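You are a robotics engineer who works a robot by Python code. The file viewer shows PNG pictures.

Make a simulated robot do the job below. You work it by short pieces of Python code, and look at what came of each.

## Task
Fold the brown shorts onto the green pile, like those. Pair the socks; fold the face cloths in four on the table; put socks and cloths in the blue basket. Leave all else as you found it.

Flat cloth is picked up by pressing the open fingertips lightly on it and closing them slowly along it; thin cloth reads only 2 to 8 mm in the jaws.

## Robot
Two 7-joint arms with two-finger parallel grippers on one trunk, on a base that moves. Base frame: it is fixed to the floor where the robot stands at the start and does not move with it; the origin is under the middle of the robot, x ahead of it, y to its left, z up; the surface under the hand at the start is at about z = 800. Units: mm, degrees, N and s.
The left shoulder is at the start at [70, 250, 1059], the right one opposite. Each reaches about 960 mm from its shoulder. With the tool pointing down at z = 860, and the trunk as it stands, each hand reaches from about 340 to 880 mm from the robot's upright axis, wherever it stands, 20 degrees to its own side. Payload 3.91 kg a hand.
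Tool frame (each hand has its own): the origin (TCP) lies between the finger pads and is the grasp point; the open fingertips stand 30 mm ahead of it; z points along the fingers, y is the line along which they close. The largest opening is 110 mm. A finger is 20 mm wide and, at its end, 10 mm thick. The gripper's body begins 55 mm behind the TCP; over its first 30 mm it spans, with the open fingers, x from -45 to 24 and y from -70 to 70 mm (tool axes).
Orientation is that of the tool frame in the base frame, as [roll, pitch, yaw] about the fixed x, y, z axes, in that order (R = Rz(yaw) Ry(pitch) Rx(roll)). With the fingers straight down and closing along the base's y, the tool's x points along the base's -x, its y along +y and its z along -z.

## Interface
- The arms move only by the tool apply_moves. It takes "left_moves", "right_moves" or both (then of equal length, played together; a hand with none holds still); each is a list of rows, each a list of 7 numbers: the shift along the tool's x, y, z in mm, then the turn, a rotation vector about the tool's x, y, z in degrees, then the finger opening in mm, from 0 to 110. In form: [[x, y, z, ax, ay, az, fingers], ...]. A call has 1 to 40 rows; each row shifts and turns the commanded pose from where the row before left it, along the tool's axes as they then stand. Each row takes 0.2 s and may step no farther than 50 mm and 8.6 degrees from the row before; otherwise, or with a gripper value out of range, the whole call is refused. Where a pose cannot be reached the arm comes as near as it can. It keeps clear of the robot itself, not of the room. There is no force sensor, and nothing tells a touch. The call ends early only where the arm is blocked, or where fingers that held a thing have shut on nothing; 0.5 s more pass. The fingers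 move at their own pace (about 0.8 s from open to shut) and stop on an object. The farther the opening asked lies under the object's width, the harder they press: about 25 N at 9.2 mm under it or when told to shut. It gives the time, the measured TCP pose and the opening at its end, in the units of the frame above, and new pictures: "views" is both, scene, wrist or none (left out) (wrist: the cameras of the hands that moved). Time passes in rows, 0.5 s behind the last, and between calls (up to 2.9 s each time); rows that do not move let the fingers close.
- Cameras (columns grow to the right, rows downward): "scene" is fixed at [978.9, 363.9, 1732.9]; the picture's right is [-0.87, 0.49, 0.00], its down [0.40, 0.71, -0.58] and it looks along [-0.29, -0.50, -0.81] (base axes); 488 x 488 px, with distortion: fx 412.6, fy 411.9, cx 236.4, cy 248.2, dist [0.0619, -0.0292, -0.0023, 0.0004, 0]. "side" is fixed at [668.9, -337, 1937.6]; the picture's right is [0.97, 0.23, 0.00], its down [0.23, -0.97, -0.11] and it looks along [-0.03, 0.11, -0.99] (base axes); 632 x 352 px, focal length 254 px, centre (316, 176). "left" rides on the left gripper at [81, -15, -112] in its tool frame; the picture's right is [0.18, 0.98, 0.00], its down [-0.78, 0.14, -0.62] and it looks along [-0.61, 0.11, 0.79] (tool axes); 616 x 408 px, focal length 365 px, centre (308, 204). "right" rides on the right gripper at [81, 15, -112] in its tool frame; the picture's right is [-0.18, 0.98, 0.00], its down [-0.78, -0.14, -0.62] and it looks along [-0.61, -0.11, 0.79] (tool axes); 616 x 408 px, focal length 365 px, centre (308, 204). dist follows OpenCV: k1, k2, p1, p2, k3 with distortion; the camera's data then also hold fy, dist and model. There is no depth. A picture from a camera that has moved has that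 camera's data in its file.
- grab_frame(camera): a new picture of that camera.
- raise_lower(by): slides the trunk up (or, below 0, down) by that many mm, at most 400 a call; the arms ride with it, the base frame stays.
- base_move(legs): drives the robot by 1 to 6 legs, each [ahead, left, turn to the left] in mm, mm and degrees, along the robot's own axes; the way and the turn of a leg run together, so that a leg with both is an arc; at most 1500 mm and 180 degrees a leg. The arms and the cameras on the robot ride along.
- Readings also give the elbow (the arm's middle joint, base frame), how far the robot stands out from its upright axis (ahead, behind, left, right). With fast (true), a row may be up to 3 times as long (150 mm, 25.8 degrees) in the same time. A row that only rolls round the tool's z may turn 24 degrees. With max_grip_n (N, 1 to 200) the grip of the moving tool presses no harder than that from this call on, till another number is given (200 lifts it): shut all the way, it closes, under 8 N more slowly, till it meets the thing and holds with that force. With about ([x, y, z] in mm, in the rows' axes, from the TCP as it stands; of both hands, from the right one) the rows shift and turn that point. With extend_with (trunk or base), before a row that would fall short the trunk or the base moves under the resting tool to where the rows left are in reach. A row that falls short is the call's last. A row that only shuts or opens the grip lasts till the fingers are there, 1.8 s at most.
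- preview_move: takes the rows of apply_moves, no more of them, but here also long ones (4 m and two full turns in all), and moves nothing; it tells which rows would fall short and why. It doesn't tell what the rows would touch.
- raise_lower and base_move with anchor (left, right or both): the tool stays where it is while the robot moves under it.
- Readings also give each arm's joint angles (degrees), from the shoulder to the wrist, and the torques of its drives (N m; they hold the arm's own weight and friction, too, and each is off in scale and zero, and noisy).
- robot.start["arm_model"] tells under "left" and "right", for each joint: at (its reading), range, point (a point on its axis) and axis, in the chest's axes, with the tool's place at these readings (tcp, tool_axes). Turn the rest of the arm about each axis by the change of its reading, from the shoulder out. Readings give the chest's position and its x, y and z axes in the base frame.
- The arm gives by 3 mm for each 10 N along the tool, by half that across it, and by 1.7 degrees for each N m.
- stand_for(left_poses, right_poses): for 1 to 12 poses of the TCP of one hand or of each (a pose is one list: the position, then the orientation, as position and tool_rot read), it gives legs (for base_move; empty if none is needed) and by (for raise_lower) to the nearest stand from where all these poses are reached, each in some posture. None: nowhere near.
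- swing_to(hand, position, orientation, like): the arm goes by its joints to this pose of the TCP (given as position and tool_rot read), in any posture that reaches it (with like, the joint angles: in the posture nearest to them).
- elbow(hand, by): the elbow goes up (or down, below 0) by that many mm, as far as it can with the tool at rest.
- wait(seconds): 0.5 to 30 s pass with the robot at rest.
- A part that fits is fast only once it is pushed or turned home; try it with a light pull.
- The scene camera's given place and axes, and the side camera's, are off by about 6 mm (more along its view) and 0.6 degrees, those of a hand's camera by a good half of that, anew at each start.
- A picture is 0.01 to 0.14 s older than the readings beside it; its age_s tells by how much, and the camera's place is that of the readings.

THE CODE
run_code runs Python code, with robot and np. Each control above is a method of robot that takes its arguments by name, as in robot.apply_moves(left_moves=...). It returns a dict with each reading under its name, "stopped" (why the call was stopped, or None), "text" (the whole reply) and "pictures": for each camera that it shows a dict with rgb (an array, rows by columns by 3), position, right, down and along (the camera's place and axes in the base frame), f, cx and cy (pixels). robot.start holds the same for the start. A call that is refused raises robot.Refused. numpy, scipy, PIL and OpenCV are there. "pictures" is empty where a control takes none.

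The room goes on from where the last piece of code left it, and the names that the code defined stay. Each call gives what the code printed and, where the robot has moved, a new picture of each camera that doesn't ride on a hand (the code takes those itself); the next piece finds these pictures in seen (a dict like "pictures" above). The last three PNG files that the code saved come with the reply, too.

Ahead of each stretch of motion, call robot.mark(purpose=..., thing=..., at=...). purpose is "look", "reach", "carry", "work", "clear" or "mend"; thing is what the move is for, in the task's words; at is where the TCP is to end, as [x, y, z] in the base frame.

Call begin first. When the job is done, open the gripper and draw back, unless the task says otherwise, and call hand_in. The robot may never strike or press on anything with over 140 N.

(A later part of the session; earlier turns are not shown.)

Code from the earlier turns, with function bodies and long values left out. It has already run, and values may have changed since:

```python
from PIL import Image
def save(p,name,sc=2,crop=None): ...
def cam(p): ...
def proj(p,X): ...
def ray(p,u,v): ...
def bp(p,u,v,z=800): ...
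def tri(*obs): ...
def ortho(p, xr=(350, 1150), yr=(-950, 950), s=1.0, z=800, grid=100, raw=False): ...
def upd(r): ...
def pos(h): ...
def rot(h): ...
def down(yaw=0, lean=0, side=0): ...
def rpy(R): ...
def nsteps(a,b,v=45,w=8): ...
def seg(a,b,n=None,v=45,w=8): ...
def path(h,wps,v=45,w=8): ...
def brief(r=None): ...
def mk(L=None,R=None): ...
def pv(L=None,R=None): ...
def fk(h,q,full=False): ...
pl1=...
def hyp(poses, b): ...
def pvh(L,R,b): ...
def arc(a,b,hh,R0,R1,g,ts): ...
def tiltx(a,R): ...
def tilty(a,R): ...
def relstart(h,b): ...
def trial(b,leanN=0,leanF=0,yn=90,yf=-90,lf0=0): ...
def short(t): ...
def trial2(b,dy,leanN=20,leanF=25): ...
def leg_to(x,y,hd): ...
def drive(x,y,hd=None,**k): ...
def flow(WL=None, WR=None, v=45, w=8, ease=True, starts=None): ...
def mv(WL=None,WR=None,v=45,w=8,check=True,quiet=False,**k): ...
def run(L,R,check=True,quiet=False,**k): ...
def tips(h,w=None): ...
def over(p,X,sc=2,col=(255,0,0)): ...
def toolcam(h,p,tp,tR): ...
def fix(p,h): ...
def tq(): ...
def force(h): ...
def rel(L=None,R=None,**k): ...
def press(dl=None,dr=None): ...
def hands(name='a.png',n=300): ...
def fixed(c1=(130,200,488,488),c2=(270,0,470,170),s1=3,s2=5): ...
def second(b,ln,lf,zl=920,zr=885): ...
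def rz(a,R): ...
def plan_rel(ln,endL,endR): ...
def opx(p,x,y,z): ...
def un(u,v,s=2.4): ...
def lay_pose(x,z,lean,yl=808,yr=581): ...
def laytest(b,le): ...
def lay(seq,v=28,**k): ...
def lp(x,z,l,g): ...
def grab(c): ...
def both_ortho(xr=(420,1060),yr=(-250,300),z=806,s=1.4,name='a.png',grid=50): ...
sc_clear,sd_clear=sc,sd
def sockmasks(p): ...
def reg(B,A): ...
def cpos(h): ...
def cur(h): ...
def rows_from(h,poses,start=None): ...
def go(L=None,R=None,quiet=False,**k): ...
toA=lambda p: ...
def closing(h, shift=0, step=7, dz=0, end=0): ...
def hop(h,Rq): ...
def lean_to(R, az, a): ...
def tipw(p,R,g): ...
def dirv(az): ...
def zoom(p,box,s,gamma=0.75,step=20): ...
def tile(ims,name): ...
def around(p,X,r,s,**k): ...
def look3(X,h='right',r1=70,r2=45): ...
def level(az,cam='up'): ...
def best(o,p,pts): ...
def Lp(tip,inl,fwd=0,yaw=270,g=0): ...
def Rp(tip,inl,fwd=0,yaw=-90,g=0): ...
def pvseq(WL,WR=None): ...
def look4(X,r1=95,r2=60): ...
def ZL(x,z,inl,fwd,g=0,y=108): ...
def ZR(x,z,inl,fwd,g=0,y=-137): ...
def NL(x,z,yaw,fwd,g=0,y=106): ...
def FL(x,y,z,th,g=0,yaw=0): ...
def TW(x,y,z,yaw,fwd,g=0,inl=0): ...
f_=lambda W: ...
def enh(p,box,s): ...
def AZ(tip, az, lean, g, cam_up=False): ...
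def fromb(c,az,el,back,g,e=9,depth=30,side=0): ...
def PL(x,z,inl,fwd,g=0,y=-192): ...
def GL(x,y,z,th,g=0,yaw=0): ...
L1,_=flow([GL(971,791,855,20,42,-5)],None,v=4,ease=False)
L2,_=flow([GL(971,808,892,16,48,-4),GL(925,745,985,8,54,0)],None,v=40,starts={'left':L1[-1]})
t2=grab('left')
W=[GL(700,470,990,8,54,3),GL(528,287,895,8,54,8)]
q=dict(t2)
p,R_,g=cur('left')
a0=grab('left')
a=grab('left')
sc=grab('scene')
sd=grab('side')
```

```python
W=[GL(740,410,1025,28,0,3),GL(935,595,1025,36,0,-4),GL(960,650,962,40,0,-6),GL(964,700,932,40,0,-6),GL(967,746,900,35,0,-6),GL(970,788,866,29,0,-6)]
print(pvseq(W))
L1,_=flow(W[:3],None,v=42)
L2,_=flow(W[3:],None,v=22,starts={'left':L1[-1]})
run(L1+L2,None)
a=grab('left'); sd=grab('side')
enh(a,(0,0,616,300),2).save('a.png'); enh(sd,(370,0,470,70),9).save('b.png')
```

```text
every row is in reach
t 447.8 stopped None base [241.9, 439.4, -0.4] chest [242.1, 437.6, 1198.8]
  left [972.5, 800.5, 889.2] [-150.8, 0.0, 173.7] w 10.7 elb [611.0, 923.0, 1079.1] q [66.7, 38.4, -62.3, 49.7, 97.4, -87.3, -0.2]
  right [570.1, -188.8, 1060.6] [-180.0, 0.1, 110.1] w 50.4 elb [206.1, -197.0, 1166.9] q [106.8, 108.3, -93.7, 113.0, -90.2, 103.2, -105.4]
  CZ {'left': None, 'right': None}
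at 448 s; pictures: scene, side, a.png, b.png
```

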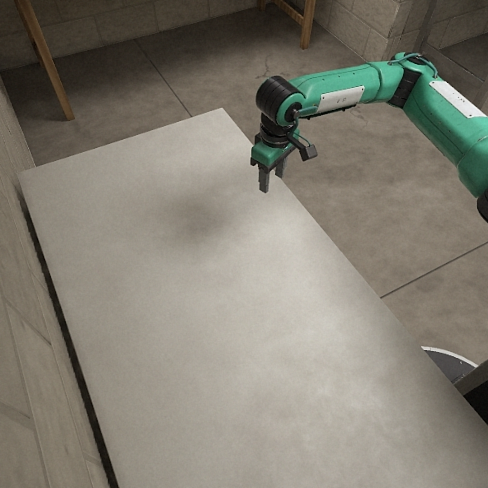

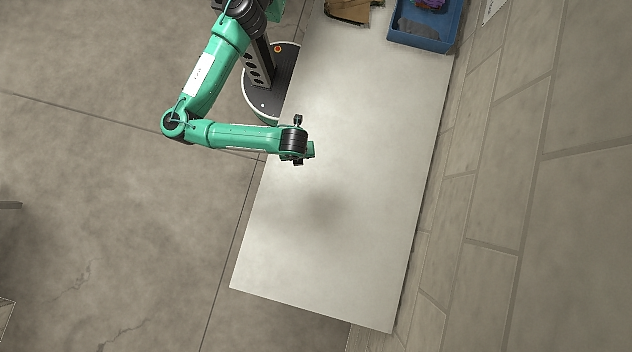

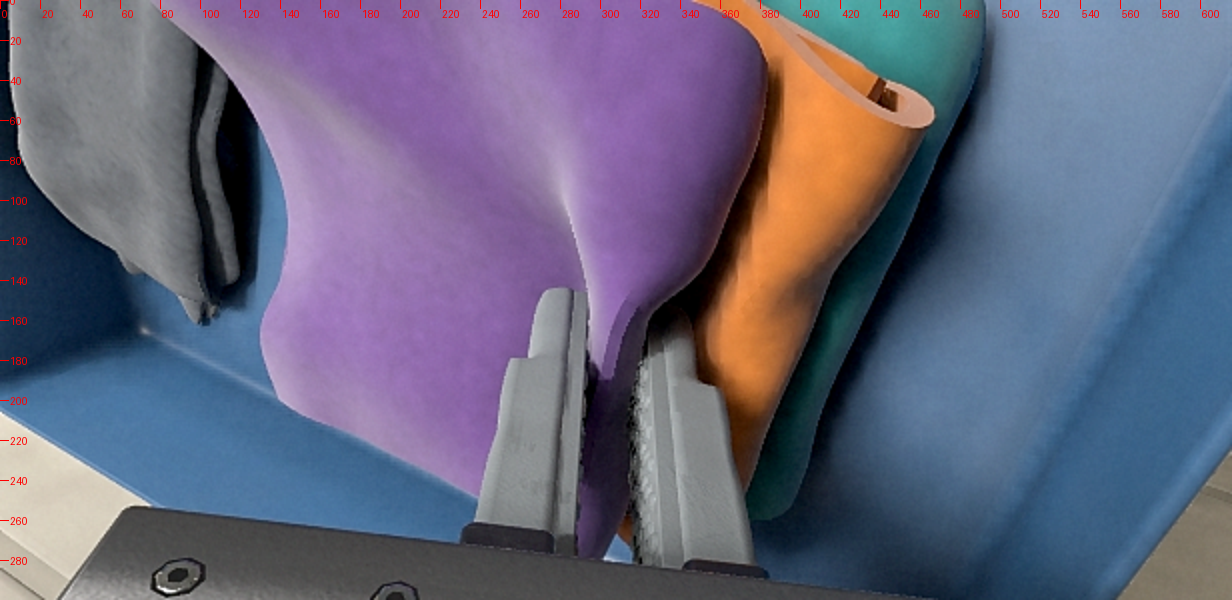

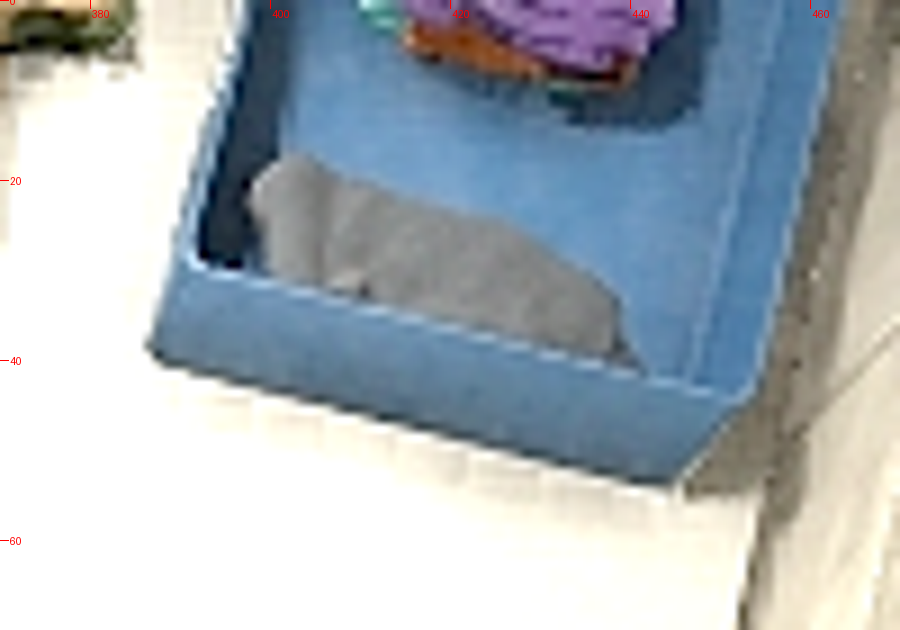

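```python
robot.mark(purpose="clear",thing="purple face cloth",at=[850,760,1040])
L1,_=flow([GL(971,799,876,25,42,-6)],None,v=4,ease=False)
L2,_=flow([GL(971,820,912,20,50,-5),GL(865,760,1005,4,80,0)],None,v=40,starts={'left':L1[-1]})
run(L1+L2,None)
t3=grab('left'); sd=grab('side')
q=dict(t3); q['rgb']=np.clip((t3['rgb'].astype(float)-5)*1.5,0,255).astype(np.uint8)
zoom(q,(0,0,616,300),2.3).save('a.png'); enh(sd,(370,0,470,70),9).save('b.png')
Image.fromarray(ortho(q,(800,1120),(480,920),2.6,850,50)).save('c.png')
```

```text
t 450.6 stopped None base [241.9, 439.5, -0.4] chest [242.1, 437.8, 1198.8]
  left [865.1, 762.2, 1034.9] [-176.1, -0.3, -179.8] w 78.5 elb [569.1, 988.9, 1148.9] q [77.4, 51.3, -67.9, 92.6, 85.8, -100.0, 39.9]
  right [570.4, -188.6, 1060.6] [-179.9, 0.1, 110.1] w 50.4 elb [207.1, -198.0, 1167.0] q [106.8, 108.3, -93.7, 113.0, -90.2, 103.2, -105.3]
  CZ {'left': None, 'right': None}
at 451 s; pictures: scene, side, a.png, b.png, c.png
```

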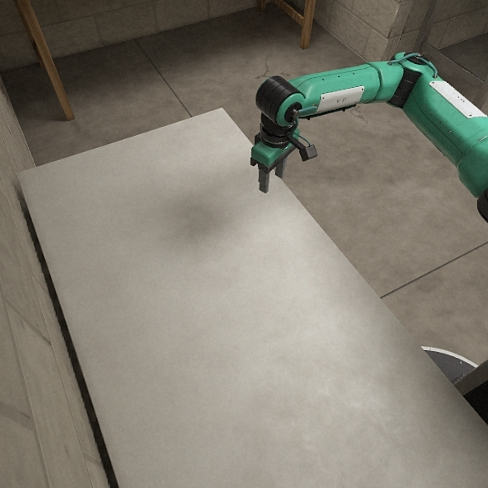

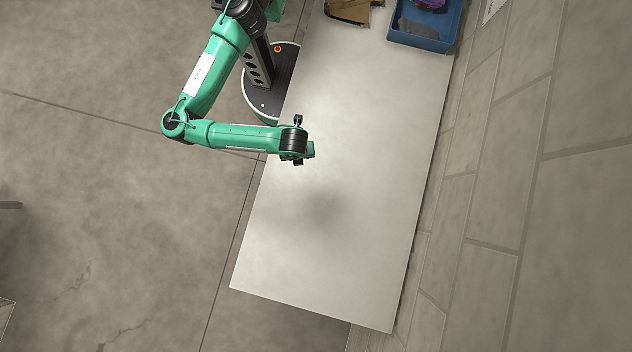

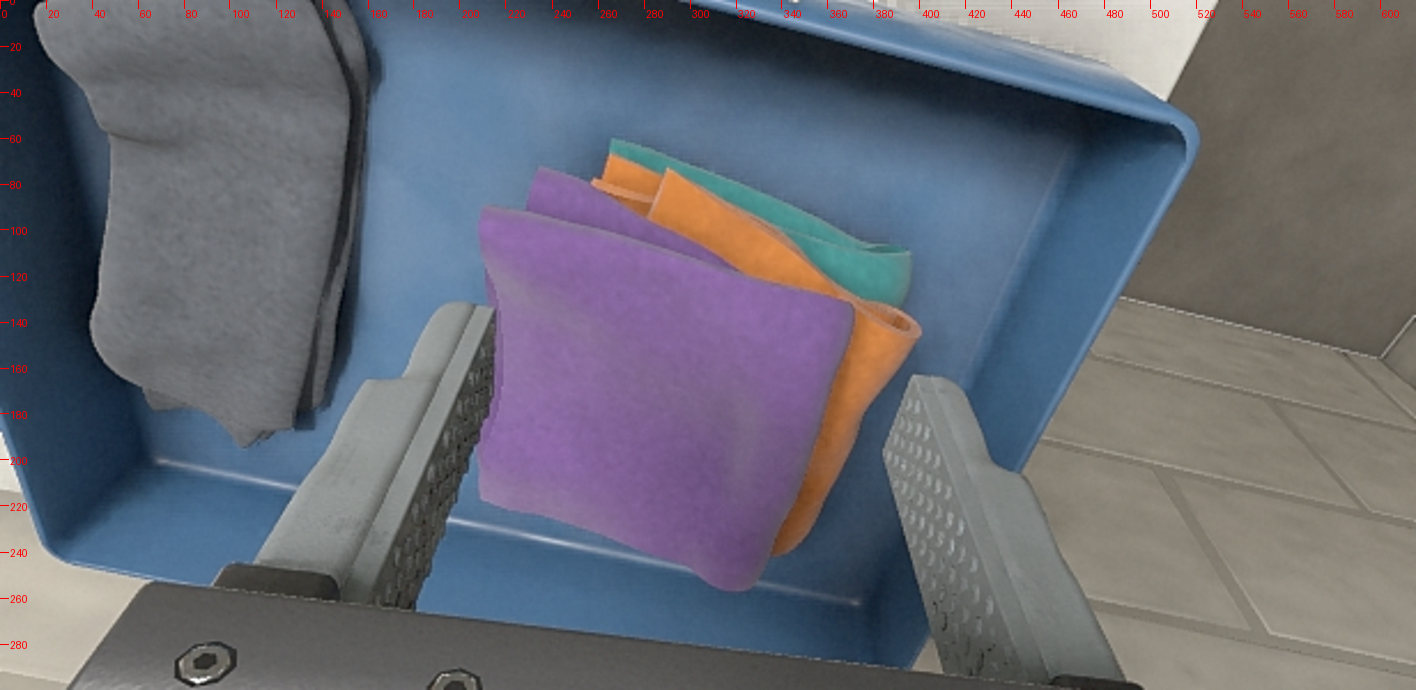

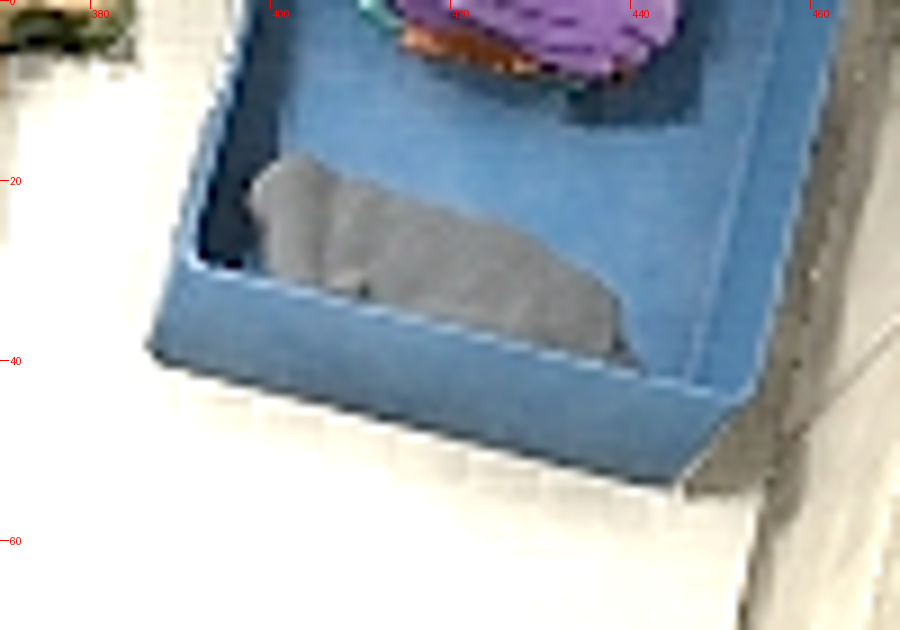

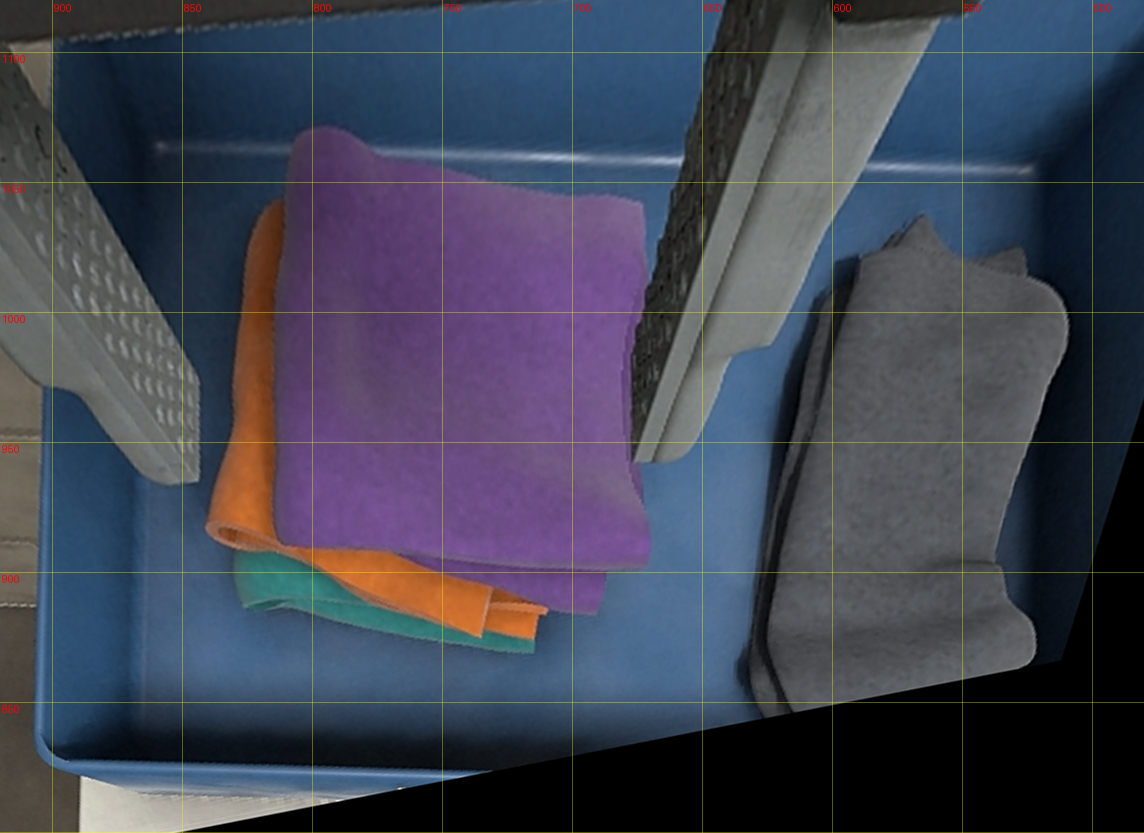

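```python
W=[([640,860,1110],down(-75),90)]
print(pvseq(W))
robot.mark(purpose="clear",thing="blue basket",at=[640,860,1110])
mv(W,None,v=45,w=8)
sh3=grab('left'); sd=grab('side')
save(sh3,'a.png',2)
Image.fromarray(np.hstack([ortho(sh3,(420,820),(480,920),1.7,850,50),ortho(pl1,(420,820),(480,920),1.7,835,50)])).save('b.png')
tile([enh(sd,(310,0,400,45),8),enh(sd_clear,(310,0,400,45),8)],'c.png')
```

```text
every row is in reach
t 453.4 stopped None base [241.9, 439.4, -0.4] chest [240.9, 438.1, 1199.1]
  left [640.1, 860.8, 1109.6] [179.8, 0.3, 105.0] w 90.5 elb [358.9, 1086.0, 1198.9] q [77.8, 85.4, -59.5, 126.3, 100.3, -104.9, -33.0]
  right [570.4, -187.9, 1061.1] [-179.9, 0.1, 110.1] w 50.4 elb [207.9, -198.0, 1167.9] q [106.7, 108.1, -93.8, 112.8, -90.2, 103.1, -105.3]
  CZ {'left': None, 'right': None}
at 453 s; pictures: scene, side, a.png, b.png, c.png
```

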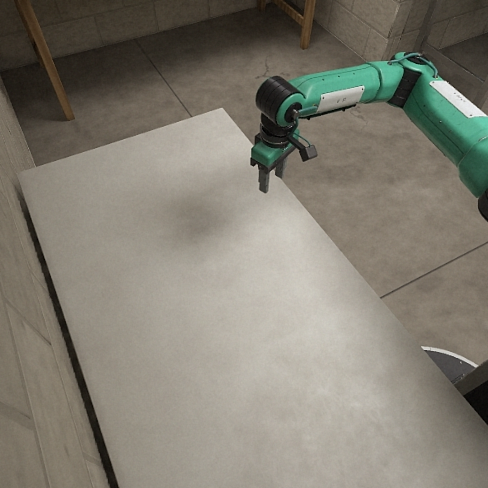

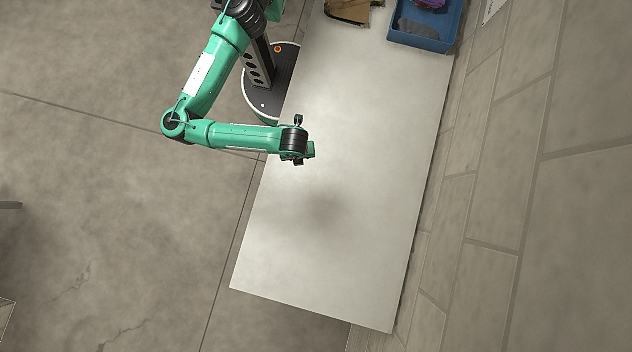

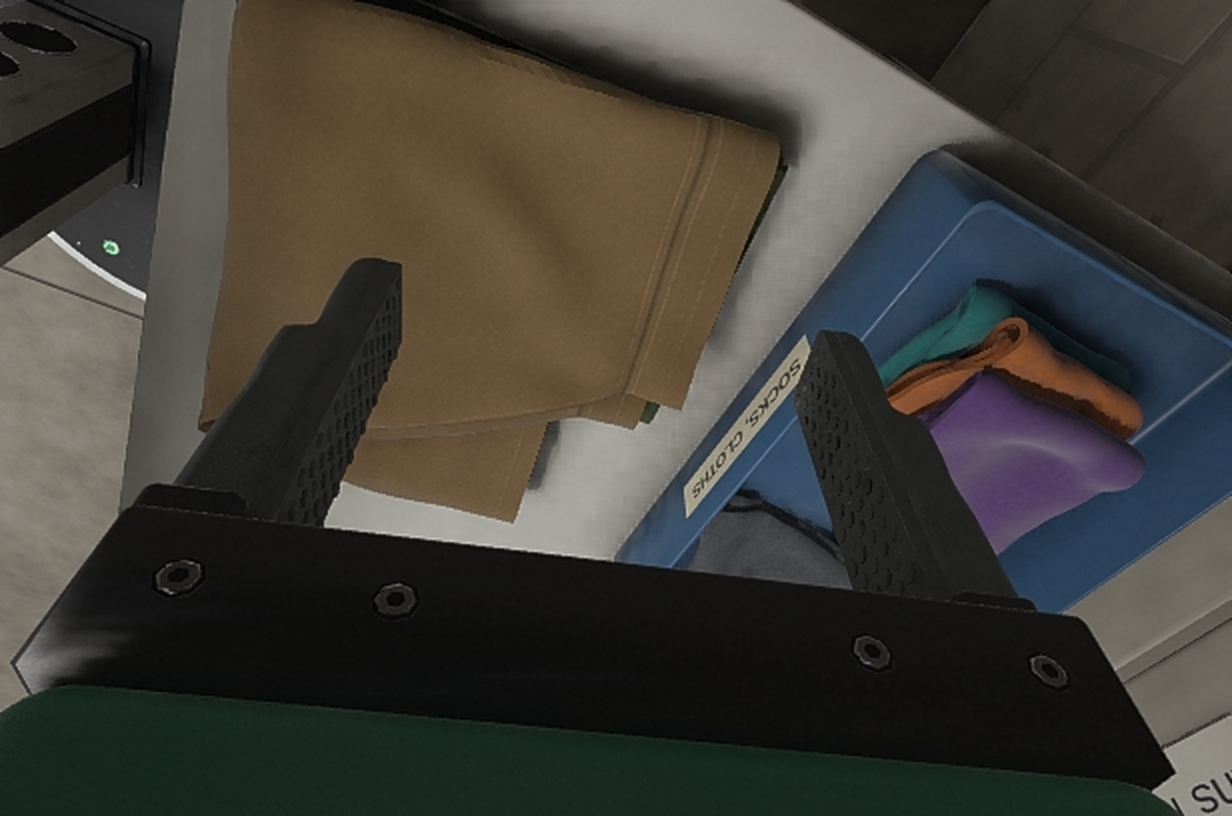

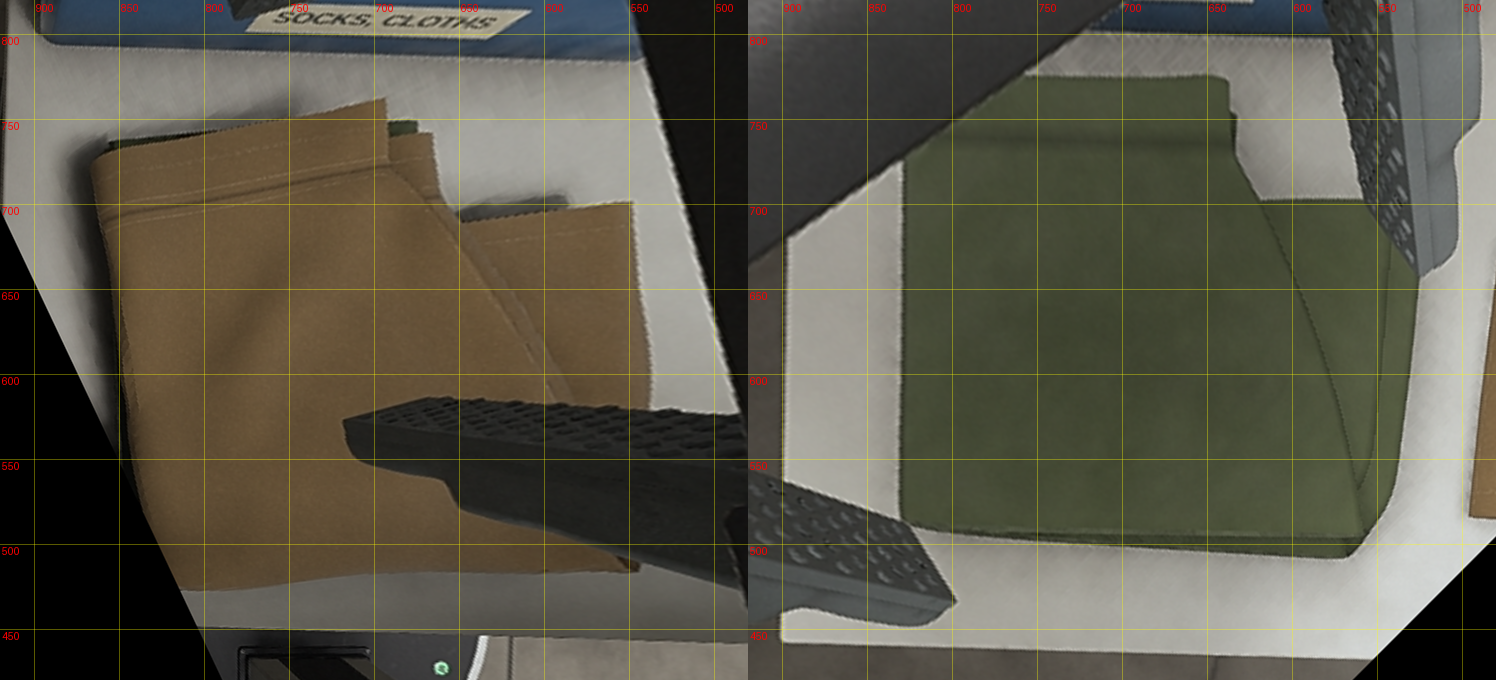

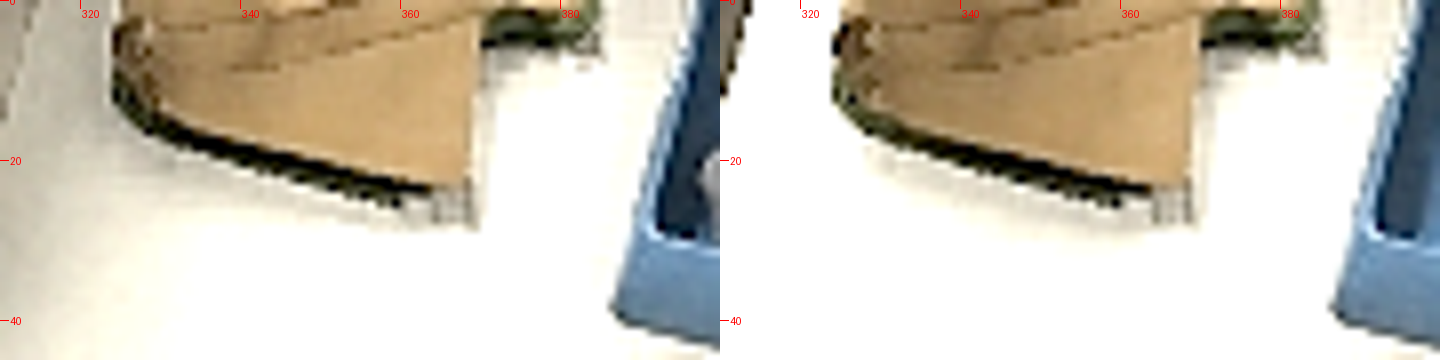

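Request:
hand_in()

```text
Handed in.
```

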